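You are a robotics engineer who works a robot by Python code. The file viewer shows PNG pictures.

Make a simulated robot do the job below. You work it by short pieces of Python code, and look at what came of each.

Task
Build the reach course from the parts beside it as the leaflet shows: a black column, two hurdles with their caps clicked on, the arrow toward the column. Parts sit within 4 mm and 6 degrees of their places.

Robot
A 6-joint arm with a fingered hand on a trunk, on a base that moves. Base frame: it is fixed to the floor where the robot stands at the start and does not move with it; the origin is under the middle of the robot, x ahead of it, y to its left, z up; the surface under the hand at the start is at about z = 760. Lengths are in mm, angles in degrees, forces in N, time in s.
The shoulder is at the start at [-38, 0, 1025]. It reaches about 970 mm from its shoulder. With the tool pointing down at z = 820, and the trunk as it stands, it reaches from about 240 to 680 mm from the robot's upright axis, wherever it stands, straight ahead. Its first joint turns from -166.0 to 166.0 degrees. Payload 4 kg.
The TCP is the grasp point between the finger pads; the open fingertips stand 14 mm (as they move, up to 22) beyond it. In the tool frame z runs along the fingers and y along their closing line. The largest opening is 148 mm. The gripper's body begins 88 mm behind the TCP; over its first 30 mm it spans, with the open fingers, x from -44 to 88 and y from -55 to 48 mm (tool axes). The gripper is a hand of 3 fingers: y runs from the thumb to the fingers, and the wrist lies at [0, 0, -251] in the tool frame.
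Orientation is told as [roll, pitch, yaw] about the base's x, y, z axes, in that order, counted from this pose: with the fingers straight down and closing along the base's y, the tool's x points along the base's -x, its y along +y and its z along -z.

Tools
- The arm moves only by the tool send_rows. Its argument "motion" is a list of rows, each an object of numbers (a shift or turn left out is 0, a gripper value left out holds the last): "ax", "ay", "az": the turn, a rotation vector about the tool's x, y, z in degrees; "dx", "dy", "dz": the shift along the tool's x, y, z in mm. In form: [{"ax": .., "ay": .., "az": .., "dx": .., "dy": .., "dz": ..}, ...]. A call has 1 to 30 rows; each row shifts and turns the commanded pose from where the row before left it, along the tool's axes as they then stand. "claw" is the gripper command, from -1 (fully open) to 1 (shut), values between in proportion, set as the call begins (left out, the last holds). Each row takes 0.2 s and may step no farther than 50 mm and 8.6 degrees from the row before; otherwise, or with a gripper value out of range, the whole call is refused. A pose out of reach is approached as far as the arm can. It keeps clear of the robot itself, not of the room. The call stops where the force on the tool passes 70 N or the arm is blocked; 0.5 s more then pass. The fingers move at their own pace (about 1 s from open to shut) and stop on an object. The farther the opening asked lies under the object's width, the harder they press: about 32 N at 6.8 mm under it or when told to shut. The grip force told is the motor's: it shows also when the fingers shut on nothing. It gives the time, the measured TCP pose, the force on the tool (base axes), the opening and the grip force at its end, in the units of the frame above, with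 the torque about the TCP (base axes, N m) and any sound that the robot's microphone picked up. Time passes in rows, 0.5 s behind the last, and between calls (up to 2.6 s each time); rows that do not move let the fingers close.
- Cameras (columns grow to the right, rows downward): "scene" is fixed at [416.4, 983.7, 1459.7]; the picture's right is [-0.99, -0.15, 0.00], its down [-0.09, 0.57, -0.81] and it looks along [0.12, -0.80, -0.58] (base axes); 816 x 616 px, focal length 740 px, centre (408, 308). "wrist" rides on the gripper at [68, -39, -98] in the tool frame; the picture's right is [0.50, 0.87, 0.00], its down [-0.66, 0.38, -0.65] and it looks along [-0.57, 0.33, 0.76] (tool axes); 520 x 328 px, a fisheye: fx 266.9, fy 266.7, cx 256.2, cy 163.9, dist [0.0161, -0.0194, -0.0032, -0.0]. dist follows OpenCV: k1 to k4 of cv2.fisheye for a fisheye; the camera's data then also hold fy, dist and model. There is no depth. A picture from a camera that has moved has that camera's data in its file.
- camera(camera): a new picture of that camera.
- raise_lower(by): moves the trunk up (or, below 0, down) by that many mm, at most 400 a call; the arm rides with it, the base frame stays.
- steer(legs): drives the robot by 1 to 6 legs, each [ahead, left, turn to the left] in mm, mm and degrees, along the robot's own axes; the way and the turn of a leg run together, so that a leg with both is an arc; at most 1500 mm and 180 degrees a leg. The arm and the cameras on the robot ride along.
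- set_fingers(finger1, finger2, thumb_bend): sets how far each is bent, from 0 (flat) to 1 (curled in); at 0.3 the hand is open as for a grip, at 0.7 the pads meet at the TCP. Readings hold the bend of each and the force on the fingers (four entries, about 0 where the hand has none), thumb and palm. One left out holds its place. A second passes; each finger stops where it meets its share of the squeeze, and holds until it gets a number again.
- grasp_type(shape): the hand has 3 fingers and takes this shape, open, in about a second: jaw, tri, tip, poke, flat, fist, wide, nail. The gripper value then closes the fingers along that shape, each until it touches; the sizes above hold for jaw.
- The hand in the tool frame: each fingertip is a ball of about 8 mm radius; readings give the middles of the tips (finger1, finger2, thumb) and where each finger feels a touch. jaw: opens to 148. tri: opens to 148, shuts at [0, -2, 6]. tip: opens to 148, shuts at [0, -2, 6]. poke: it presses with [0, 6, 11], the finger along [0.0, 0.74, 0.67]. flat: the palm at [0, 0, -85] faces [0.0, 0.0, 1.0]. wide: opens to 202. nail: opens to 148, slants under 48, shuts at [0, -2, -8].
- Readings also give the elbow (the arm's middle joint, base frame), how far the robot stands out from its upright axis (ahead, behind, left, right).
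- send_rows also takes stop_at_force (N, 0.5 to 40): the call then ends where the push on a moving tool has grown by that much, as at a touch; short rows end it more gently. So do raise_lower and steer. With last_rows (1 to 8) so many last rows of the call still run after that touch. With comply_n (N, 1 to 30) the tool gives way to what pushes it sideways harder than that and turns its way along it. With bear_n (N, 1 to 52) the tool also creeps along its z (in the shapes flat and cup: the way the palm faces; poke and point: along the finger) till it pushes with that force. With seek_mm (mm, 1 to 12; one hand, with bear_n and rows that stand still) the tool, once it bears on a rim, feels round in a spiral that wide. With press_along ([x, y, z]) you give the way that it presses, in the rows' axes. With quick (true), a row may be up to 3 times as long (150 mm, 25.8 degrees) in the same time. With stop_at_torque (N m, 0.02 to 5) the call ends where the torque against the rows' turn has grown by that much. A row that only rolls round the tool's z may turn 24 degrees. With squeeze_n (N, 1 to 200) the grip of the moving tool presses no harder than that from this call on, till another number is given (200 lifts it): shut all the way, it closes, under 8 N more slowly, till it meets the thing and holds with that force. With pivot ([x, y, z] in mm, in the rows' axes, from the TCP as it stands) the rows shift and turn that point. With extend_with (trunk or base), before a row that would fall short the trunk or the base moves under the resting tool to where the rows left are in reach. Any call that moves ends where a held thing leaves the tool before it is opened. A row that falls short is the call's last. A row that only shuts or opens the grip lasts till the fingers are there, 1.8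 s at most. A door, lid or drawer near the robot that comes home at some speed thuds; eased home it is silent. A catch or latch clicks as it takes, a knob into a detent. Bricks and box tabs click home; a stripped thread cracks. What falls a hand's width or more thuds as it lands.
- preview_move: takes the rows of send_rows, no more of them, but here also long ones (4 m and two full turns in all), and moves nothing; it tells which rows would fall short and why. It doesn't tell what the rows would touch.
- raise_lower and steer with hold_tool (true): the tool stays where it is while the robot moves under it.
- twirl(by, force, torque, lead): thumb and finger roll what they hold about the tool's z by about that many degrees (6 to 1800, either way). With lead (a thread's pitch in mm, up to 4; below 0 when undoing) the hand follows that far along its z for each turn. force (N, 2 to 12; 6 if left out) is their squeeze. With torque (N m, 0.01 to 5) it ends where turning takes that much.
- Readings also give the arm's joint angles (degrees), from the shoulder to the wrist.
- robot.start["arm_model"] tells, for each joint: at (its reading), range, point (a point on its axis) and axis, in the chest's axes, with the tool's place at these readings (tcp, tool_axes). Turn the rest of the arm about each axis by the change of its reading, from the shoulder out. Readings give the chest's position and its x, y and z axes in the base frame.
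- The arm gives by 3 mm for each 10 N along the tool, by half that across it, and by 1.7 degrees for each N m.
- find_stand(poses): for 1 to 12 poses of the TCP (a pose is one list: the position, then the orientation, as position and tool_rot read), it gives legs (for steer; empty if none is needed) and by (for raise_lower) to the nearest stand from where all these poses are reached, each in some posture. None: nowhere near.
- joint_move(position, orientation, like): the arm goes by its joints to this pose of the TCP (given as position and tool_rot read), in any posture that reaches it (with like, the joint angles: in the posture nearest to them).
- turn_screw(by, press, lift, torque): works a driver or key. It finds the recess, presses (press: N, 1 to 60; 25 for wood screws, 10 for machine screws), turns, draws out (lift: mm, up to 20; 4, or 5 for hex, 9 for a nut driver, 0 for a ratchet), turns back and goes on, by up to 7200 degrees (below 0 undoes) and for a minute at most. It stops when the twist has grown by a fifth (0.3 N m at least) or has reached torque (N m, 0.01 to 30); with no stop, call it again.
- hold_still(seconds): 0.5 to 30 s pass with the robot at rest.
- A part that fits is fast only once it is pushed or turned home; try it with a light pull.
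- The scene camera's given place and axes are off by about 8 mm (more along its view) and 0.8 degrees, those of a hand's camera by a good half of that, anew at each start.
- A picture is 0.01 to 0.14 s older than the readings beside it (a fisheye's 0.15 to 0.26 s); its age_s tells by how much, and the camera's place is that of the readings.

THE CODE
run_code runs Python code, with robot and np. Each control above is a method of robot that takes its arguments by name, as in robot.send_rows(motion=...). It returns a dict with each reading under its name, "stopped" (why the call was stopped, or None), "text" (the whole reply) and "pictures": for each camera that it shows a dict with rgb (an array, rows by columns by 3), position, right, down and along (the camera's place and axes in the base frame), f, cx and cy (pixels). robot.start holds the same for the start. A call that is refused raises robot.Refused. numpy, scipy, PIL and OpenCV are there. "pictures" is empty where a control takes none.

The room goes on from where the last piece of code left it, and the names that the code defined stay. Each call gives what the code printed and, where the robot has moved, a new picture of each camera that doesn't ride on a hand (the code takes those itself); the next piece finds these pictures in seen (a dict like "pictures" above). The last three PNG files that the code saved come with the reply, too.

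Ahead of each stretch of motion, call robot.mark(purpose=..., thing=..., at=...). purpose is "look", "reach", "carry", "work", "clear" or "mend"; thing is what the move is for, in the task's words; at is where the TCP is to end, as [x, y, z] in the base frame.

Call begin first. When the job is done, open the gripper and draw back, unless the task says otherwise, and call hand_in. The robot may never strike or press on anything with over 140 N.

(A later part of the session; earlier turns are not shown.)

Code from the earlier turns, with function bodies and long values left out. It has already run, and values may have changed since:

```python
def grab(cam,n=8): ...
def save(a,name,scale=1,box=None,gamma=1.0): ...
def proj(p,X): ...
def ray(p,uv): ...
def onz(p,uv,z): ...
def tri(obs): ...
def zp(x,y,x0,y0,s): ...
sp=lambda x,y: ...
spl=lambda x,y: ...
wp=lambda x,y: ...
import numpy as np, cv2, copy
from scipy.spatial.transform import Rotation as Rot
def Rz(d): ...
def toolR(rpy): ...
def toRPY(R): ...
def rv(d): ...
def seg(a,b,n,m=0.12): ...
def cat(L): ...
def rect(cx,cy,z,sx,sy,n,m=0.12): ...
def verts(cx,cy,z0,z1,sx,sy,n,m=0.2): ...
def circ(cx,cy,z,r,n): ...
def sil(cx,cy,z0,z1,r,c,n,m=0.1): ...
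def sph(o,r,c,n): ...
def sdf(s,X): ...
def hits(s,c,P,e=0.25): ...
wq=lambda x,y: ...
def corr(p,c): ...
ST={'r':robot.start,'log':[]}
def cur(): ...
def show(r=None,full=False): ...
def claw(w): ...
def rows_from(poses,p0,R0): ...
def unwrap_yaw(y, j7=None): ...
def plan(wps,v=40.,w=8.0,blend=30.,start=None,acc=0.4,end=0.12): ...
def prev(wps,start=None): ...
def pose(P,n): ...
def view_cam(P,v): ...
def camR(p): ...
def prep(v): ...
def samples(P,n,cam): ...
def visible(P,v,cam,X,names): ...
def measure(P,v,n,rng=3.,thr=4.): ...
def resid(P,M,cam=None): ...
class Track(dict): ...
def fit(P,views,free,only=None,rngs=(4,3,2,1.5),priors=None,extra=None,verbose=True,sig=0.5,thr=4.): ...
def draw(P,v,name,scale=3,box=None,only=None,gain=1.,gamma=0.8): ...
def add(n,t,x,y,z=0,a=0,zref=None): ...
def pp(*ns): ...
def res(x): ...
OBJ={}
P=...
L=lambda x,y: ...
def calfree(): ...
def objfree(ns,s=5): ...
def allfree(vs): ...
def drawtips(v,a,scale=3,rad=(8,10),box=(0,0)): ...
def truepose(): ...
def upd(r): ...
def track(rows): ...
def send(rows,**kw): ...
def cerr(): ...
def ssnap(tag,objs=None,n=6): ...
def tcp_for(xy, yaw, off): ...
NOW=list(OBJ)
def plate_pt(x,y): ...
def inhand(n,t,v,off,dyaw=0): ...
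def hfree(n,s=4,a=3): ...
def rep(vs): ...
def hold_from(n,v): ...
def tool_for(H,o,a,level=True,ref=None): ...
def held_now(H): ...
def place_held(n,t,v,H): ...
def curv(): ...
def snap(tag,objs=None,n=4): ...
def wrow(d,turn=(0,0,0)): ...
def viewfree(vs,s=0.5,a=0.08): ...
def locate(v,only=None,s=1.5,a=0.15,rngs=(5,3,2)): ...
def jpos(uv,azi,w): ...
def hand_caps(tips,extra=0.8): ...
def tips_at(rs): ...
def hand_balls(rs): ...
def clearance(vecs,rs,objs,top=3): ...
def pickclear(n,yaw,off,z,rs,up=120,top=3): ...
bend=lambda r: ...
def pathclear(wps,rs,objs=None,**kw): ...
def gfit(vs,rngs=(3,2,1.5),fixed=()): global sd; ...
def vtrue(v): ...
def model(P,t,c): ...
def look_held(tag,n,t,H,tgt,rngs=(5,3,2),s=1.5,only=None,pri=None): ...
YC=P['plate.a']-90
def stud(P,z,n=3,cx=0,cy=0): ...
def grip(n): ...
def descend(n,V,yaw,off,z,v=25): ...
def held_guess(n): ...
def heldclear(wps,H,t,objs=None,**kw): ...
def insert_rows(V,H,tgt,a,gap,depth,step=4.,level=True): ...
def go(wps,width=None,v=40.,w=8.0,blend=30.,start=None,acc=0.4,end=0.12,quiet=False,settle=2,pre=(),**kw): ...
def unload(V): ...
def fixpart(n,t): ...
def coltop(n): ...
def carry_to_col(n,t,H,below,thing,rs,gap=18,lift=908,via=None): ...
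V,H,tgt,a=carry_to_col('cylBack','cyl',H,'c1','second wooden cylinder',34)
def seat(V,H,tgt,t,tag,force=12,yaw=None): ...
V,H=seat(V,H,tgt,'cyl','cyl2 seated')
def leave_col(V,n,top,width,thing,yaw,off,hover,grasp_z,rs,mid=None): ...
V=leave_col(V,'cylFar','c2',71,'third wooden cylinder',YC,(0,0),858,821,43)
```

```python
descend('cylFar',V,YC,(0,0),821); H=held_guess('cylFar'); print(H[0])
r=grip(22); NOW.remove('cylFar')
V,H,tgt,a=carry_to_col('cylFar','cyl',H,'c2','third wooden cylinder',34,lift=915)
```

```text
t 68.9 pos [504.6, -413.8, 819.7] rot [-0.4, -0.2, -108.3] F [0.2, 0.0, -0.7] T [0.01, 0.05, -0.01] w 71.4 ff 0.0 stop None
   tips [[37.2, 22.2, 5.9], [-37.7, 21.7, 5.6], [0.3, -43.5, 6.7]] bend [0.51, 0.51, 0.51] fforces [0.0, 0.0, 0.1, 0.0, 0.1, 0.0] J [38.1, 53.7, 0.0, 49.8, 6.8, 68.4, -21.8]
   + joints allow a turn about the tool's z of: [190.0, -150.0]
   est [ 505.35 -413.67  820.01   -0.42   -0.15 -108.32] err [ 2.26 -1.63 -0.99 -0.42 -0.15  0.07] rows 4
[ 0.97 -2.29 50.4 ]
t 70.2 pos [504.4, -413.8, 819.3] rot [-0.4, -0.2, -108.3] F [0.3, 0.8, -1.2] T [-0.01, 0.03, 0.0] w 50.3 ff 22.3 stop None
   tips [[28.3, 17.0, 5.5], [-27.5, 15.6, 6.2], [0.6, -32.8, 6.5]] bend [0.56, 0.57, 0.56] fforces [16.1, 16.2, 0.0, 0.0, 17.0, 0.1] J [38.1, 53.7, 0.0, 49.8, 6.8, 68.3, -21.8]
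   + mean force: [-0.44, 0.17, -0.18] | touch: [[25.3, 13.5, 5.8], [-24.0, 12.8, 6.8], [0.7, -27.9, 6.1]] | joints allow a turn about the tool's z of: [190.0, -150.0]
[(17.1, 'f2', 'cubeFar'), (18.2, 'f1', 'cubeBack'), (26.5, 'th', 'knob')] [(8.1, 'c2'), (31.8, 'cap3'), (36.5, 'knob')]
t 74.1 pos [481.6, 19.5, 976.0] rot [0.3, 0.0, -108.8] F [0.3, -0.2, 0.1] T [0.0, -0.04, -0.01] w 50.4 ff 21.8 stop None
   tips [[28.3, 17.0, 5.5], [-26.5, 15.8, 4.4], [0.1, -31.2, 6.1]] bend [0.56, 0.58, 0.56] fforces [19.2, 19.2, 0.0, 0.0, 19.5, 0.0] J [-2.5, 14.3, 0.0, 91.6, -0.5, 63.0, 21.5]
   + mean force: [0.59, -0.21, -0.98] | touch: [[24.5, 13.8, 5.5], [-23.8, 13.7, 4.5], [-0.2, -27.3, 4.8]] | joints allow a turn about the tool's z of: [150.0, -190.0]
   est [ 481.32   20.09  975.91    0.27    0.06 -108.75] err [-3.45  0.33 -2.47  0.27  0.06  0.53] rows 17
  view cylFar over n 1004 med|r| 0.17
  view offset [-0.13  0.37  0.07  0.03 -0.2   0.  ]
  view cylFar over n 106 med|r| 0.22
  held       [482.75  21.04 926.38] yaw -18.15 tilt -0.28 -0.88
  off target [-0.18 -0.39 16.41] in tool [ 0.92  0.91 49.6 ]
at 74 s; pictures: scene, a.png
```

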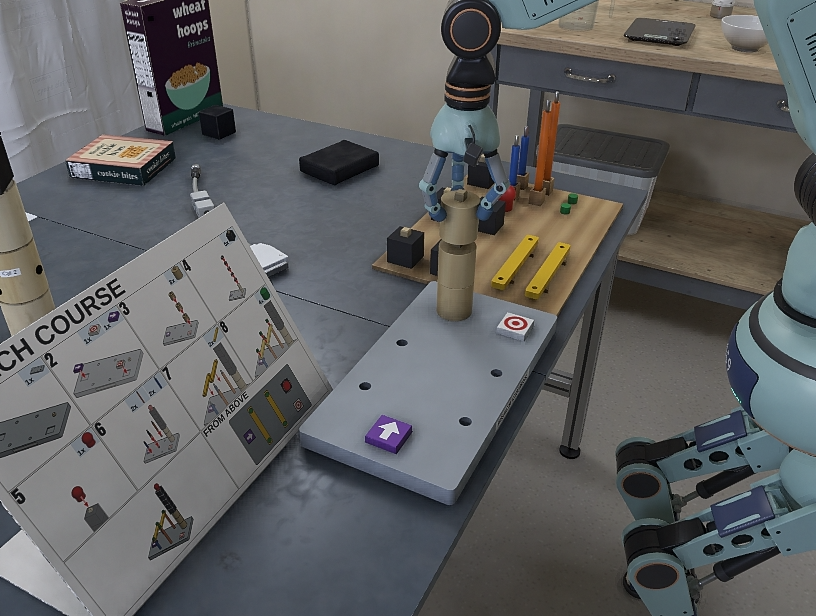

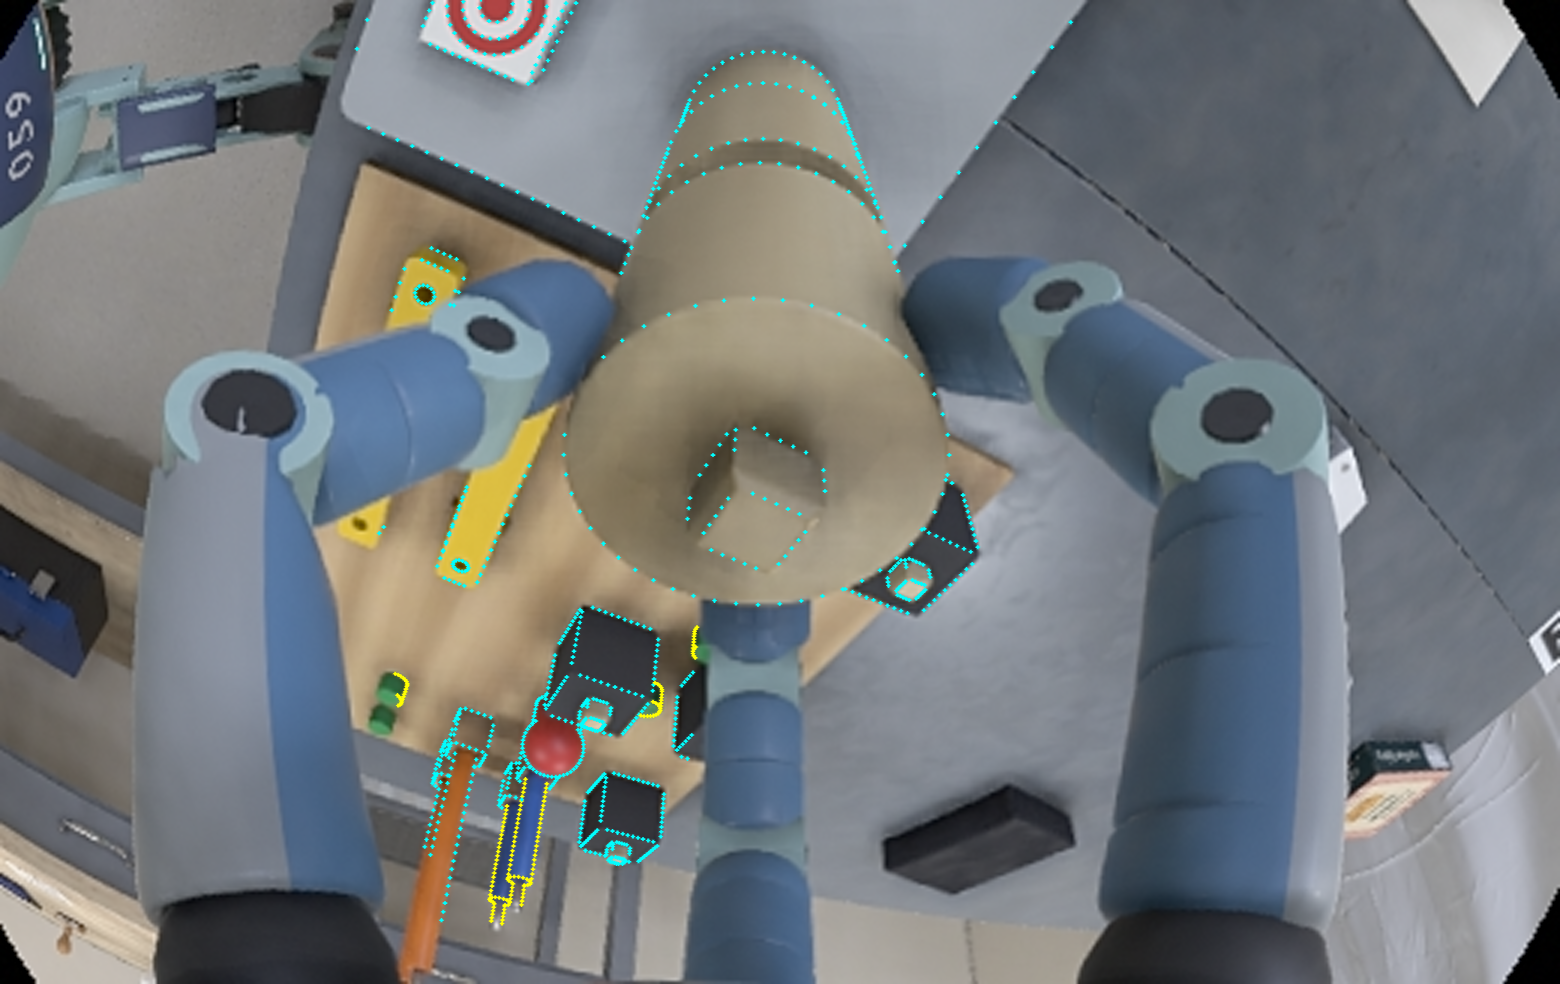

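```python
V,H=seat(V,H,tgt,'cyl','cyl3 seated')
z1=V['tcp'][2]
for nm,z in(('cube1',1013),('cube3',1112),('cube5',1212+25),('knob',1256+25)):
    print(nm); prev([[483,21,z,YC]])
print('cubeFar'); prev([[474,-497,900,YC],[474,-497,812,YC]])
```

```text
t 76.1 pos [483.7, 20.8, 960.2] rot [-0.6, 0.1, -109.1] F [-0.3, -0.1, 2.0] T [-0.04, -0.05, 0.03] w 51.9 ff 22.1 stop stopped in row 6: the force on the tool changed by as much as was asked; the commanded pose now lies on the row's line, as far along as the tool got
   tips [[28.2, 17.6, 5.0], [-26.5, 15.8, 4.4], [0.5, -32.7, 4.7]] bend [0.57, 0.57, 0.56] fforces [20.9, 21.4, 0.1, 0.0, 21.1, 0.1] J [-2.2, 16.0, 0.0, 91.8, 0.0, 61.9, 21.4]
   + touch: [[25.5, 14.9, 4.1], [-23.7, 13.3, 5.5], [0.3, -27.2, 5.2]] | joints allow a turn about the tool's z of: [150.0, -190.0] | stopped in row 6: the force on the tool changed by as much as was asked; the commanded pose now lies on the row's line, as far along as the tool got
  view cyl3 seated n 970 med|r| 0.18
  view offset [-0.66 -0.24  0.15  0.09 -0.25  0.08]
  view cyl3 seated n 108 med|r| 0.30
  held       [483.38  21.51 911.13] yaw -19.10 tilt 0.39 0.53
  off target [0.44 0.09 1.15] in tool [ 1.2   0.54 48.78]
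cube1
every row is in reach
fingertips at the last pose, as now bent (base frame): [[509.0, 42.0, 1008.0], [490.0, -9.0, 1008.0], [453.0, 32.0, 1008.0]]
cube3
every row is in reach
fingertips at the last pose, as now bent (base frame): [[509.0, 42.0, 1107.0], [490.0, -9.0, 1107.0], [453.0, 32.0, 1107.0]]
cube5
every row is in reach
fingertips at the last pose, as now bent (base frame): [[509.0, 42.0, 1232.0], [490.0, -9.0, 1232.0], [453.0, 32.0, 1232.0]]
knob
would fall short: row 3 (row 3: joint 5 at its end (1 is at the shoulder); short by 23.0 mm and 0.0 degrees; the last pose is in reach with the trunk moved by 100.0 mm; with extend_with the robot looks for a place from which the rows are in reach)
fingertips at the last pose, as now bent (base frame): [[509.0, 42.0, 1276.0], [490.0, -9.0, 1276.0], [453.0, 32.0, 1276.0]]
cubeFar
every row is in reach
fingertips at the last pose, as now bent (base frame): [[498.0, -476.0, 807.0], [479.0, -527.0, 807.0], [442.0, -487.0, 807.0]]
at 76 s; pictures: scene, a.png
```

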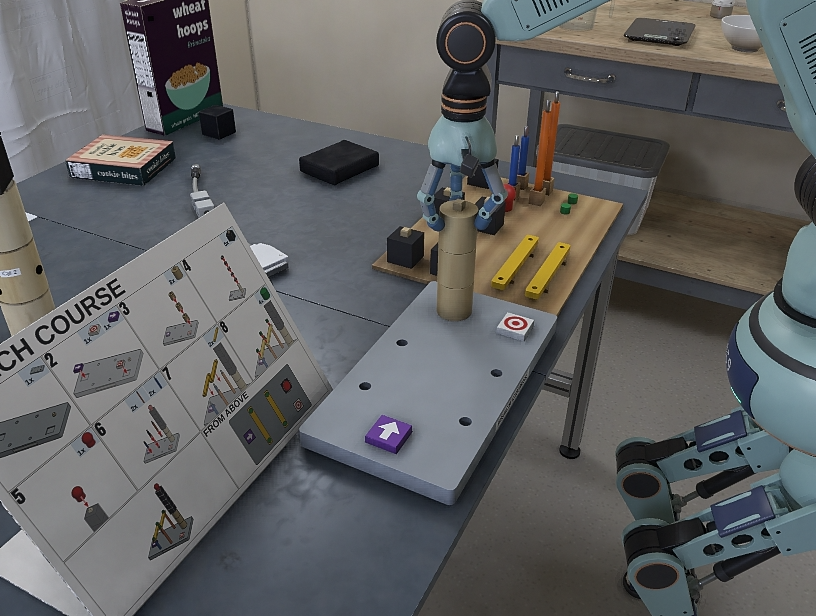

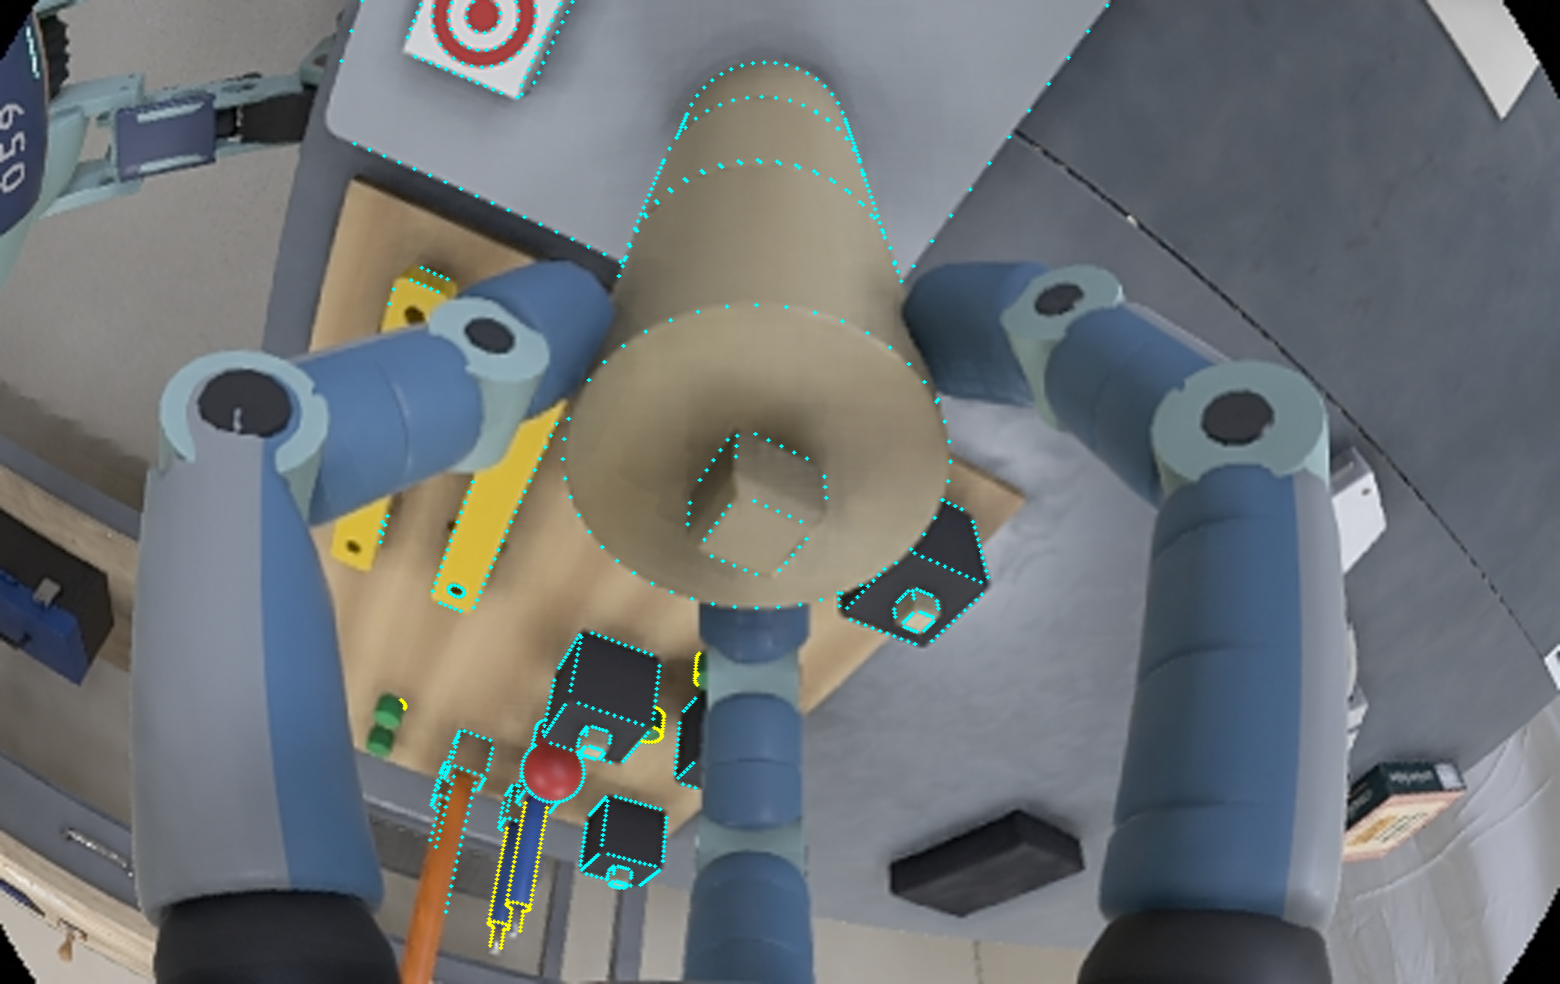

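```python
fixpart('c3','cyl'); P['c3.z']=910.9
print(pickclear('cubeFR',YC,(0,4),812,45,up=200))
def leave_col(V,n,top,width,thing,yaw,off,hover,grasp_z,rs,mid=None,out=125):
    xy=tcp_for(pose(P,n)[0],yaw,off); s=unload(V); ztop=coltop(top)[2]+12+15+14
    d=xy-s[:2]; L=np.linalg.norm(d); u=d/L; wps=[[s[0],s[1],ztop,s[5]]]; bl=[18]
    if L<230: wps+=[[*xy,ztop,yaw]]; bl+=[45]
    else:
        wps+=[[*(s[:2]+u*(out+40)),ztop,s[5]+(yaw-s[5])*0.3]]; bl+=[60]
        wps+=(mid or []); bl+=[40]*len(mid or [])
        wps+=[[*xy,hover+70,yaw]]; bl+=[40]
    wps+=[[*xy,hover,yaw]]
    cl=pathclear(wps,rs,blend=bl,start=s); print(cl); assert cl[0][0]>1 and cl[1][0]>4
    robot.mark(purpose='reach',thing=thing,at=[*xy,grasp_z])
    r=go(wps,blend=bl,width=width,start=s,pre=[{}])
    V=snap('above '+n); locate(V); fit(P,[V],objfree([n],1),only=[n],rngs=(3,2)); pp(n); draw(P,V,'a.png',3); return V
V=leave_col(V,'cubeFR','c3',75,'first black cube',YC,(0,4),848,812,45.5)
```

```text
[(12.2, 'cam', 'c3'), (16.5, 'cam', 'c2'), (32.6, 'th', 'barA')]
[(6.3, 'f1', 'c3'), (17.3, 'f2', 'cubeFR'), (39.3, 'cam', 'c2')]
t 80.1 pos [500.8, -127.3, 848.6] rot [-0.3, -0.5, -108.7] F [0.4, -0.1, -0.3] T [-0.01, 0.0, 0.03] w 75.5 ff 0.1 stop None
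   tips [[39.3, 23.8, 6.3], [-38.6, 23.2, 6.1], [-0.1, -46.4, 5.5]] bend [0.5, 0.5, 0.49] fforces [0.1, 0.0, 0.1, 0.1, 0.0, 0.0] J [13.7, 28.6, 0.0, 90.6, 2.8, 50.7, 3.4]
   + mean force: [0.38, 0.04, -0.16] | joints allow a turn about the tool's z of: [170.0, -170.0]
   est [ 500.86 -127.02  848.6    -0.3    -0.44 -108.69] err [-2.87  0.93  0.6  -0.3  -0.44 -0.3 ] rows 12
  view above cubeFR n 711 med|r| 0.15
  view offset [ 0.04 -0.81  0.52  0.05 -0.02  0.07]
  view above cubeFR n 118 med|r| 0.25
  cubeFR     [ 507.47 -129.22  769.63] yaw -18.71 tilt 0.00 0.00
at 80 s; pictures: scene, a.png
```

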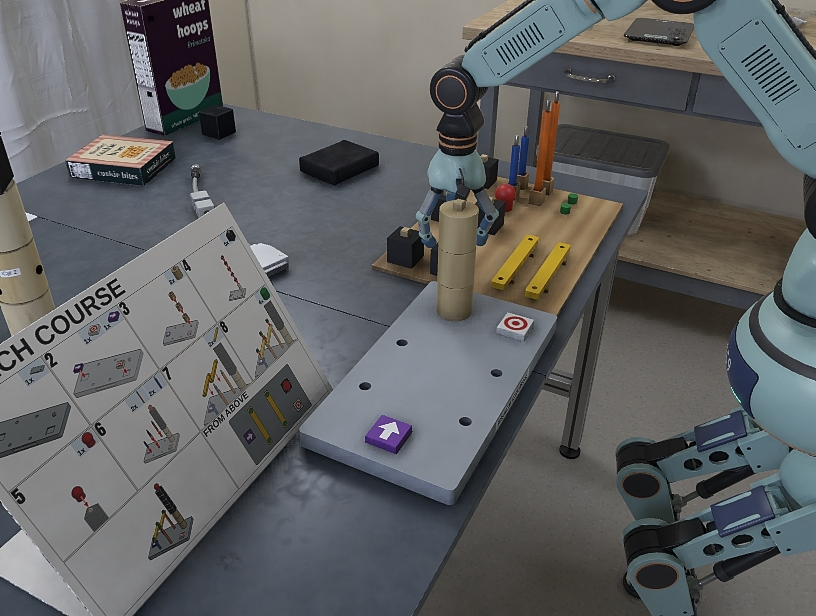

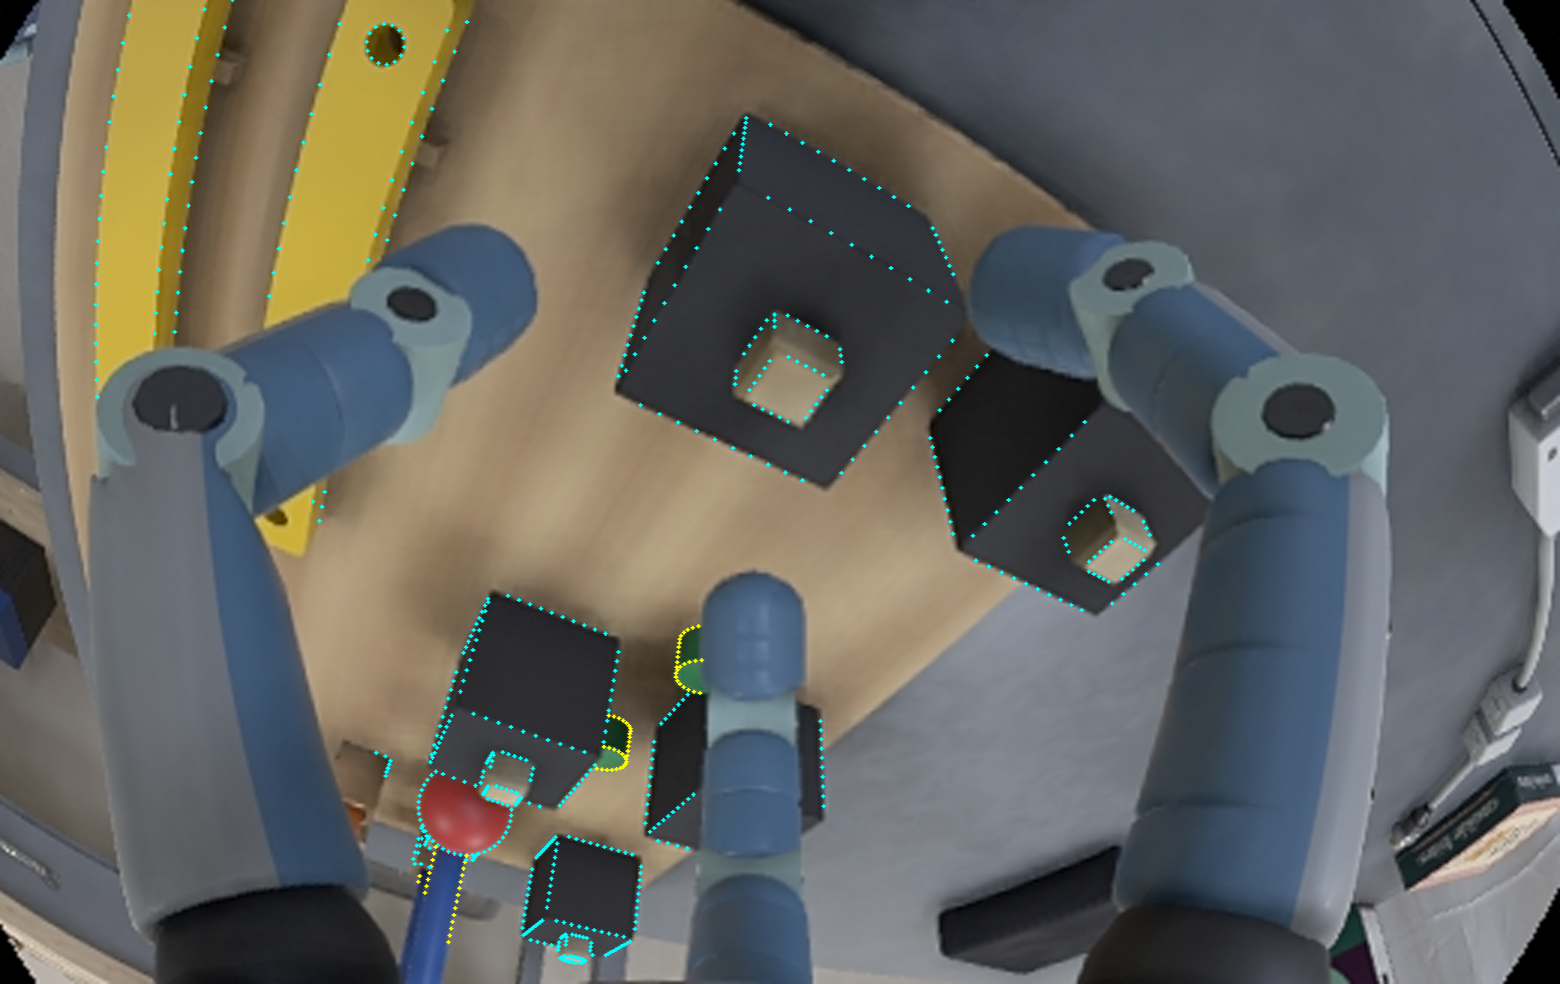

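```python
def carry_to_col(n,t,H,below,thing,rs,gap=20,lift=900,via=None,side=(0,0),near=100):
    tgt=coltop(below); c=curv(); a=P['plate.a']; T=tool_for(H,tgt+[0,0,gap],a,level=False)
    top=T[2]+22; d=T[:2]-c[:2]; L=np.linalg.norm(d); u=d/L
    if L<260: wps=[[c[0],c[1],c[2]+30,c[5]],[c[0]+side[0],c[1]+side[1],c[2]+80,c[5]],[c[0]+side[0],c[1]+side[1],top,T[5]]]; bl=[15,30,55]
    else: wps=[[c[0],c[1],lift,c[5]]]+(via or [])+[[*(T[:2]-u*(near+70)),top,T[5]]]; bl=[35]+[40]*len(via or [])+[70]
    wps+=[[T[0],T[1],top,T[5]],T]; bl+=[16]
    hc=pathclear(wps,rs,blend=bl); oc=heldclear(wps,H,t,blend=bl); print(hc,oc)
    assert oc[0][0]>5 and hc[0][0]>3
    robot.mark(purpose='carry',thing=thing,at=[T[0],T[1],T[2]-gap])
    r=go(wps,blend=bl)
    V,H=look_held(n+' over','held',t,H,tgt,rngs=(7,5,3,2),s=2,pri=hfree('held',3,3)); V['skip']=()
    draw(P,V,'a.png',3); return V,H,tgt,a
descend('cubeFR',V,YC,(0,4),812); H=held_guess('cubeFR'); print(H[0])
r=grip(22); NOW.remove('cubeFR')
V,H,tgt,a=carry_to_col('cubeFR','cube',H,'c3','first black cube',(35,35,26),side=(0,-14))
```

```text
t 81.4 pos [505.2, -128.4, 810.7] rot [0.0, 0.2, -108.6] F [0.3, 0.0, -0.2] T [-0.01, -0.03, 0.01] w 75.5 ff 0.0 stop None
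   tips [[39.3, 23.8, 6.3], [-38.6, 23.2, 6.1], [-0.1, -46.4, 5.5]] bend [0.5, 0.5, 0.49] fforces [0.0, 0.0, 0.0, 0.1, 0.1, 0.1] J [13.7, 32.3, 0.0, 90.9, 3.9, 46.3, 2.5]
   + joints allow a turn about the tool's z of: [170.0, -170.0]
   est [ 505.23 -128.35  810.96   -0.      0.22 -108.63] err [ 1.56 -0.39 -1.04 -0.    0.22 -0.24] rows 4
[-0.27  2.4  41.33]
t 83.5 pos [505.5, -128.9, 810.8] rot [0.0, 0.2, -108.6] F [0.5, -1.3, -0.2] T [0.01, -0.06, -0.02] w 45.4 ff 21.9 stop None
   tips [[30.8, 14.2, 5.2], [-30.1, 14.1, 5.6], [0.3, -20.0, 2.9]] bend [0.57, 0.57, 0.61] fforces [17.7, 17.8, 0.0, 0.1, 12.4, 0.1] J [13.7, 32.3, 0.0, 90.9, 3.9, 46.2, 2.5]
   + mean force: [-0.06, 0.11, 0.44] | touch: [[25.5, 14.0, 4.7], [-25.6, 14.7, 4.3], [0.2, -14.9, 2.6]] | joints allow a turn about the tool's z of: [170.0, -170.0]
[(13.3, 'cam', 'c3'), (21.0, 'cam', 'c2'), (31.9, 'f1', 'cubeFL')] [(10.2, 'c3'), (33.5, 'cubeFL'), (63.8, 'barA')]
t 86.6 pos [480.6, 23.0, 1031.7] rot [-0.1, -0.1, -108.2] F [-0.3, -0.2, -0.6] T [-0.01, 0.01, 0.0] w 43.7 ff 21.8 stop None
   tips [[30.3, 14.8, 4.9], [-29.9, 14.9, 4.6], [0.3, -20.0, 2.9]] bend [0.57, 0.57, 0.61] fforces [23.2, 23.1, 0.1, 0.1, 3.7, 0.1] J [-3.0, 12.1, 0.0, 85.5, -0.6, 71.7, 21.3]
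   + mean force: [0.12, -0.05, -0.62] | touch: [[25.4, 15.1, 5.3], [-24.8, 14.3, 4.6], [0.0, -14.0, 4.5]] | joints allow a turn about the tool's z of: [150.0, -190.0]
   est [ 480.98   23.28 1031.7    -0.12   -0.1  -108.17] err [-0.21  0.76  0.2  -0.12 -0.1   0.13] rows 13
  view cubeFR over n 907 med|r| 0.20
  view offset [-1.12  0.49  0.06  0.03 -0.16  0.08]
  view cubeFR over n 38 med|r| 0.21
  held       [482.35  22.45 991.46] yaw -17.55 tilt -0.00 -0.40
  off target [-1.03  0.94 21.28] in tool [-0.46  2.76 40.3 ]
at 87 s; pictures: scene, a.png
```

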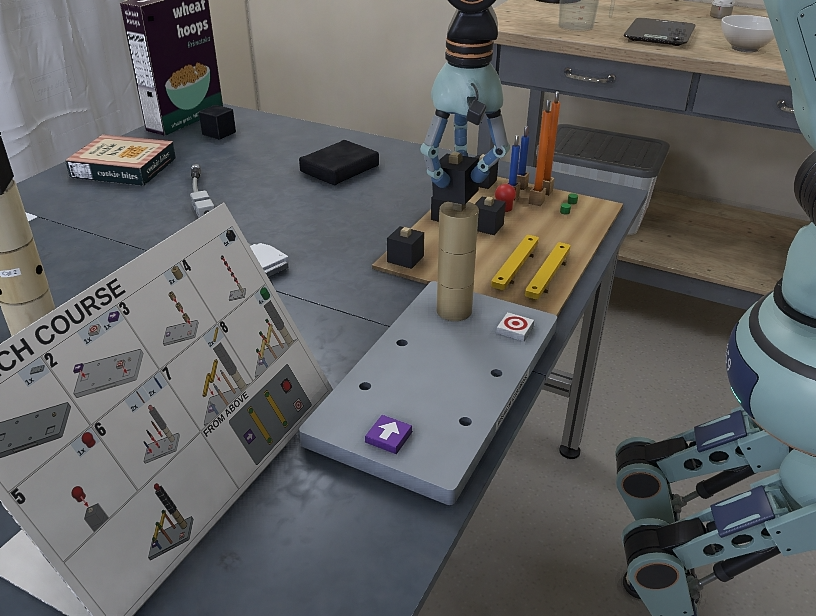

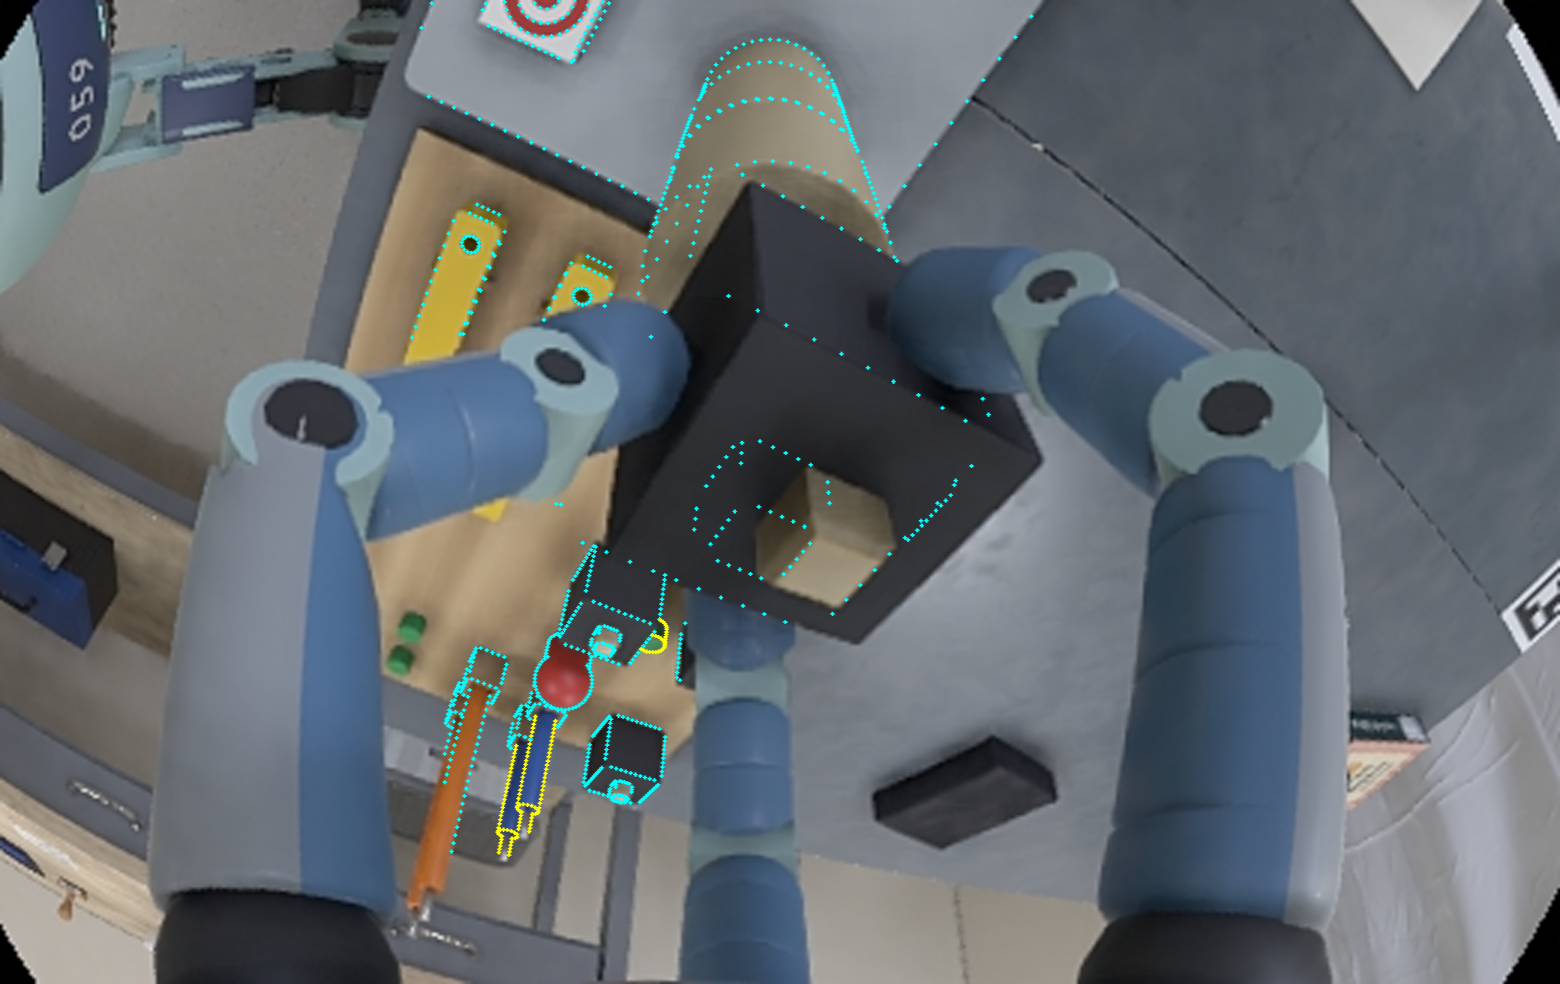

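```python
def cube_touch(H):
    t=ST['r']['touch']; p=H[0].copy(); p[0]=(t[0][0]+t[1][0])/2; p[1]=t[2][1]+25; return p,H[1]
def refit_held(v,t,H,tgt,rngs=(8,5,3,2),pri=None):
    n='held'; v['skip']=(); e=vtrue(v); Rt=toolR(e[3:]); o=e[:3]+Rt@H[0]; eu=Rot.from_matrix(Rt@H[1]).as_euler('xyz',degrees=True); P.update({n+'.x':o[0],n+'.y':o[1],n+'.z':o[2],n+'.rx':eu[0],n+'.ry':eu[1],n+'.a':eu[2]})
    fit(P,[v],pri or hfree(n,3,3),only=[n],rngs=rngs); locate(v); fit(P,[v],pri or hfree(n,3,3),only=[n],rngs=(3,2)); pp(n); H2=hold_from(n,v); print('  off target',pose(P,n)[0]-tgt,'in tool',H2[0]); return H2
H=refit_held(V,'cube',cube_touch(H),tgt); draw(P,V,'a.png',5,(150,0,400,240),gamma=0.55)
```

```text
view cubeFR over n 104 med|r| 0.20
  view cubeFR over n 908 med|r| 0.20
  view offset [-1.12  0.48  0.07  0.04 -0.16  0.08]
  view cubeFR over n 104 med|r| 0.20
  held       [488.6   20.77 992.33] yaw -18.50 tilt -0.05 3.57
  off target [ 5.22 -0.74 22.15] in tool [-0.11  9.22 39.44]
at 87 s; pictures: a.png
```

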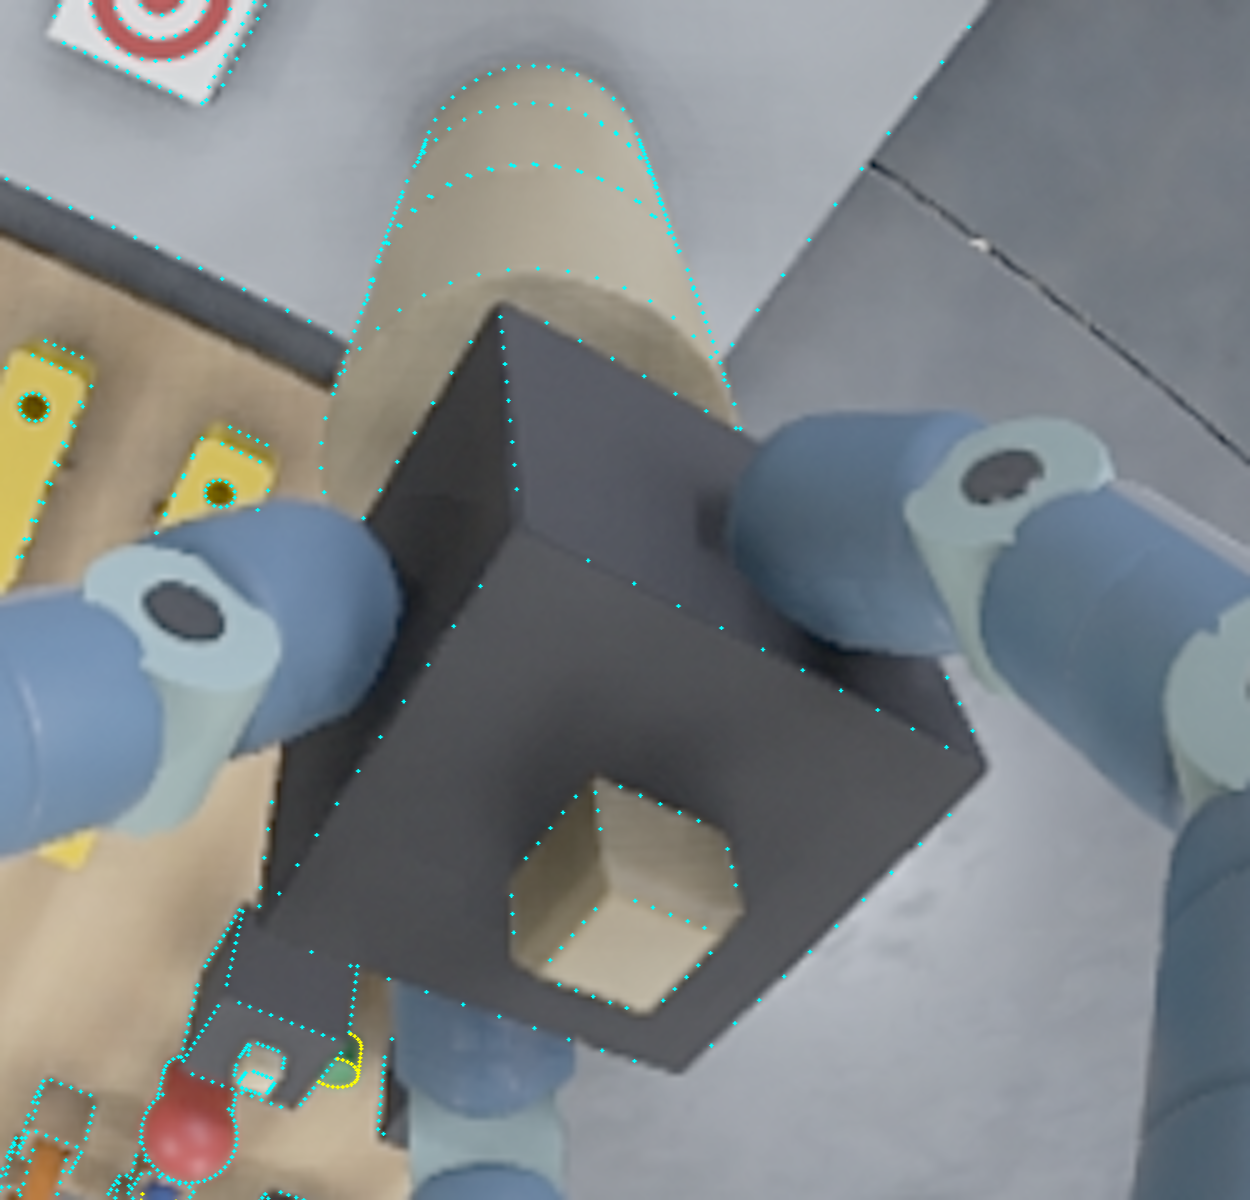

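```python
def refit_below(v,n):
    o=pose(P,n)[0].copy(); fit(P,[v],{n+'.x':0.6,n+'.y':0.6},only=[n],rngs=(3,2),verbose=False); print('  ',n,'moved',pose(P,n)[0]-o)
refit_below(V,'c3'); tgt=coltop('c3')
T=tool_for(H,tgt+[0,0,16.5],P['plate.a']); print(T)
r=go([T],v=10,w=3,start=vtrue(V))
V,H=look_held('cube1 level','held','cube',H,tgt); V['skip']=(); refit_below(V,'c3'); tgt=coltop('c3'); print(pose(P,'held')[0]-tgt)
draw(P,V,'a.png',5,(150,0,400,240),gamma=0.55)
```

```text
c3 moved [-0.02 -0.01  0.  ]
[ 472.29   25.21 1025.46    3.58    0.01 -107.97]
t 87.9 pos [474.4, 24.7, 1025.7] rot [3.4, 0.0, -108.2] F [-0.4, 0.0, -1.2] T [0.06, 0.0, -0.03] w 43.5 ff 21.9 stop None
   tips [[30.3, 14.8, 4.9], [-29.9, 14.9, 4.6], [-0.4, -20.5, 4.1]] bend [0.57, 0.57, 0.61] fforces [23.1, 23.1, 0.1, 0.0, 2.7, 0.0] J [-3.8, 8.9, 0.0, 91.3, -2.1, 65.8, 22.7]
   + mean force: [0.59, -0.11, -0.36] | touch: [[24.8, 15.3, 4.9], [-25.0, 15.8, 4.5], [-0.2, -14.3, 4.7]] | joints allow a turn about the tool's z of: [150.0, -190.0]
   est [ 474.01   24.6  1025.79    3.38    0.04 -108.19] err [ 1.72 -0.61  0.33 -0.21  0.03 -0.21] rows 4
  view cube1 level n 930 med|r| 0.21
  view offset [-1.51  0.33 -0.56 -0.1  -0.2   0.12]
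  view cube1 level n 107 med|r| 0.20
  held       [483.72  21.3  986.44] yaw -18.13 tilt 0.05 -0.10
  off target [ 0.37 -0.2  16.27] in tool [ 0.03  9.34 39.46]
   c3 moved [ 0.02 -0.21  0.  ]
[ 0.35  0.02 16.27]
at 88 s; pictures: scene, a.png
```

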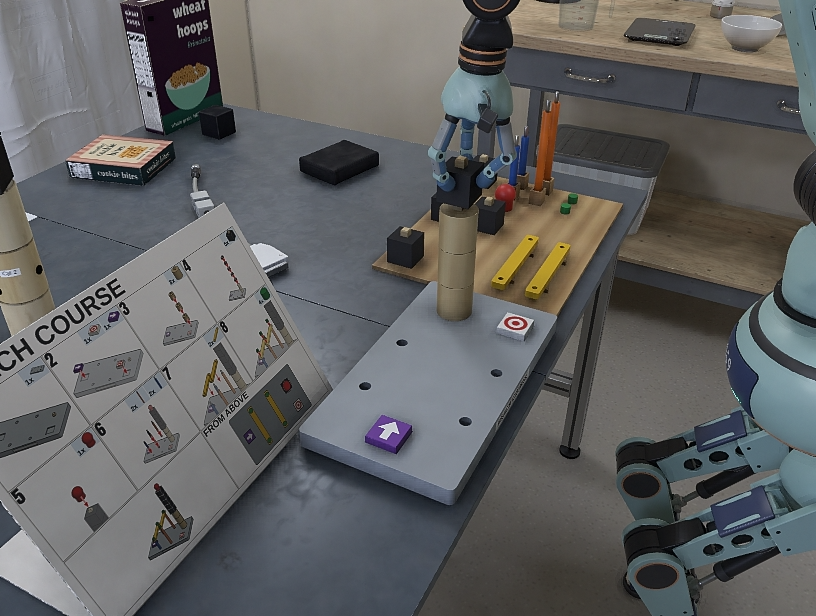

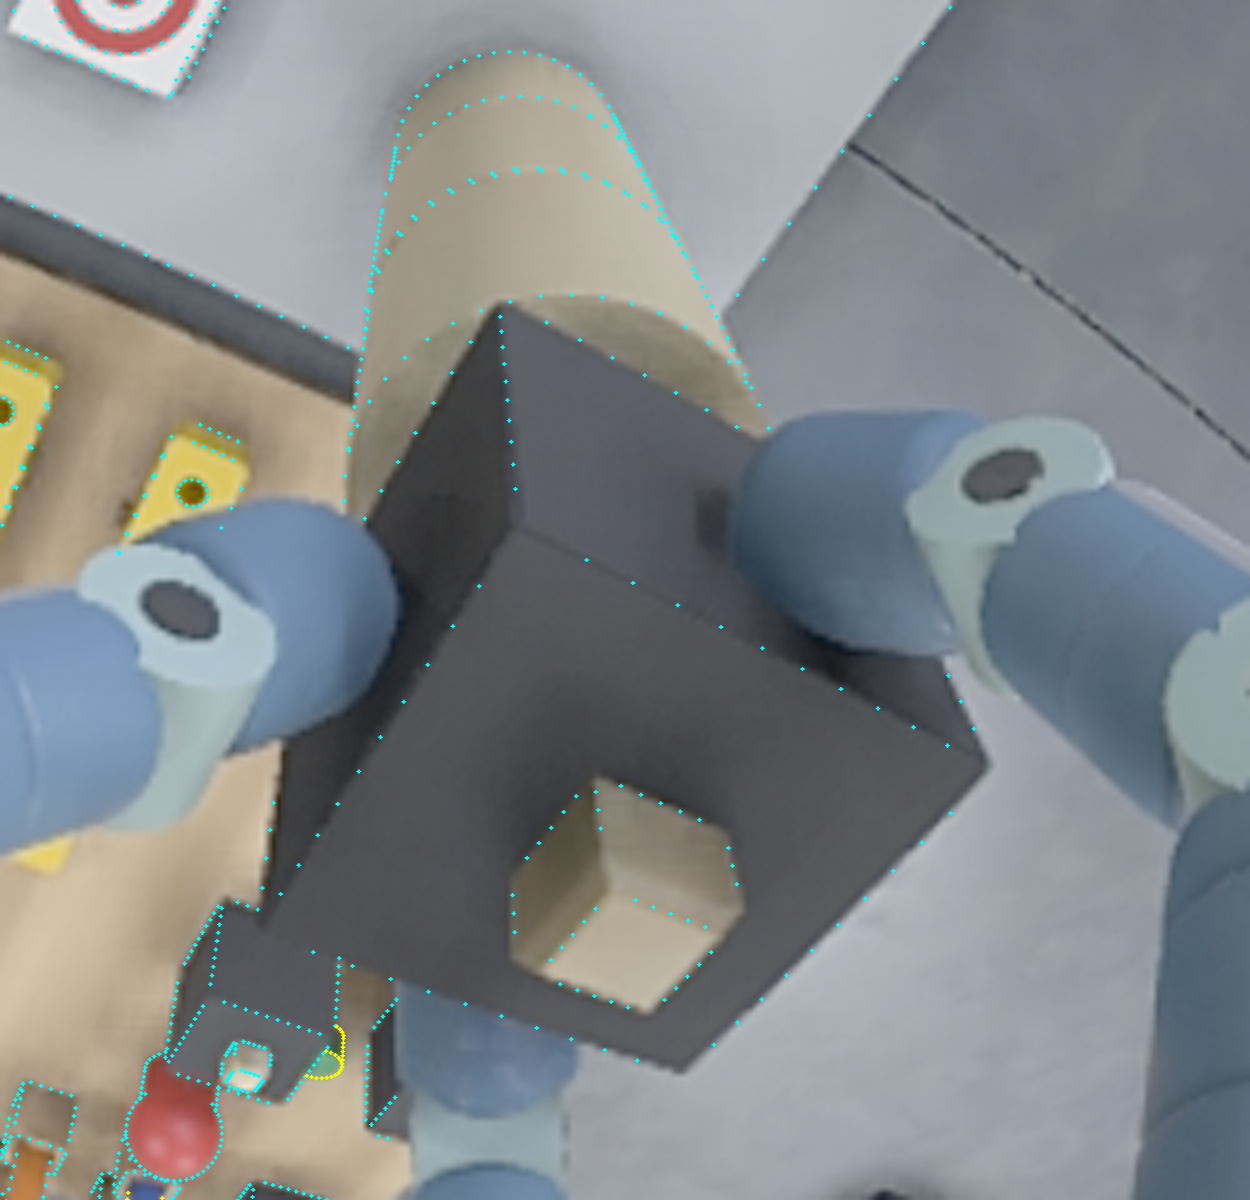

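```python
V,H=seat(V,H,tgt,'cube','cube1 seated',force=10)
```

```text
t 89.9 pos [473.0, 25.6, 1009.5] rot [3.8, 0.1, -108.2] F [-0.3, -0.1, 2.4] T [-0.02, -0.03, 0.01] w 44.7 ff 22.6 stop stopped in row 6: the force on the tool changed by as much as was asked; the commanded pose now lies on the row's line, as far along as the tool got
   tips [[28.9, 14.3, 3.8], [-29.3, 15.6, 4.3], [-0.4, -20.5, 4.1]] bend [0.57, 0.57, 0.61] fforces [24.4, 24.3, 0.1, 0.1, 2.2, 0.0] J [-3.9, 9.4, 0.0, 93.6, -2.3, 62.7, 23.0]
   + touch: [[25.0, 14.8, 4.1], [-25.2, 15.2, 4.2], [-0.5, -13.6, 4.1]] | joints allow a turn about the tool's z of: [150.0, -190.0] | stopped in row 6: the force on the tool changed by as much as was asked; the commanded pose now lies on the row's line, as far along as the tool got
  view cube1 seated n 937 med|r| 0.21
  view offset [-1.03 -0.19 -0.43 -0.04 -0.29  0.11]
  view cube1 seated n 108 med|r| 0.22
  held       [483.36  21.67 971.15] yaw -18.21 tilt 0.39 0.34
  off target [-0.02  0.38  0.97] in tool [ 0.08  8.68 38.64]
at 90 s; pictures: scene, a.png
```

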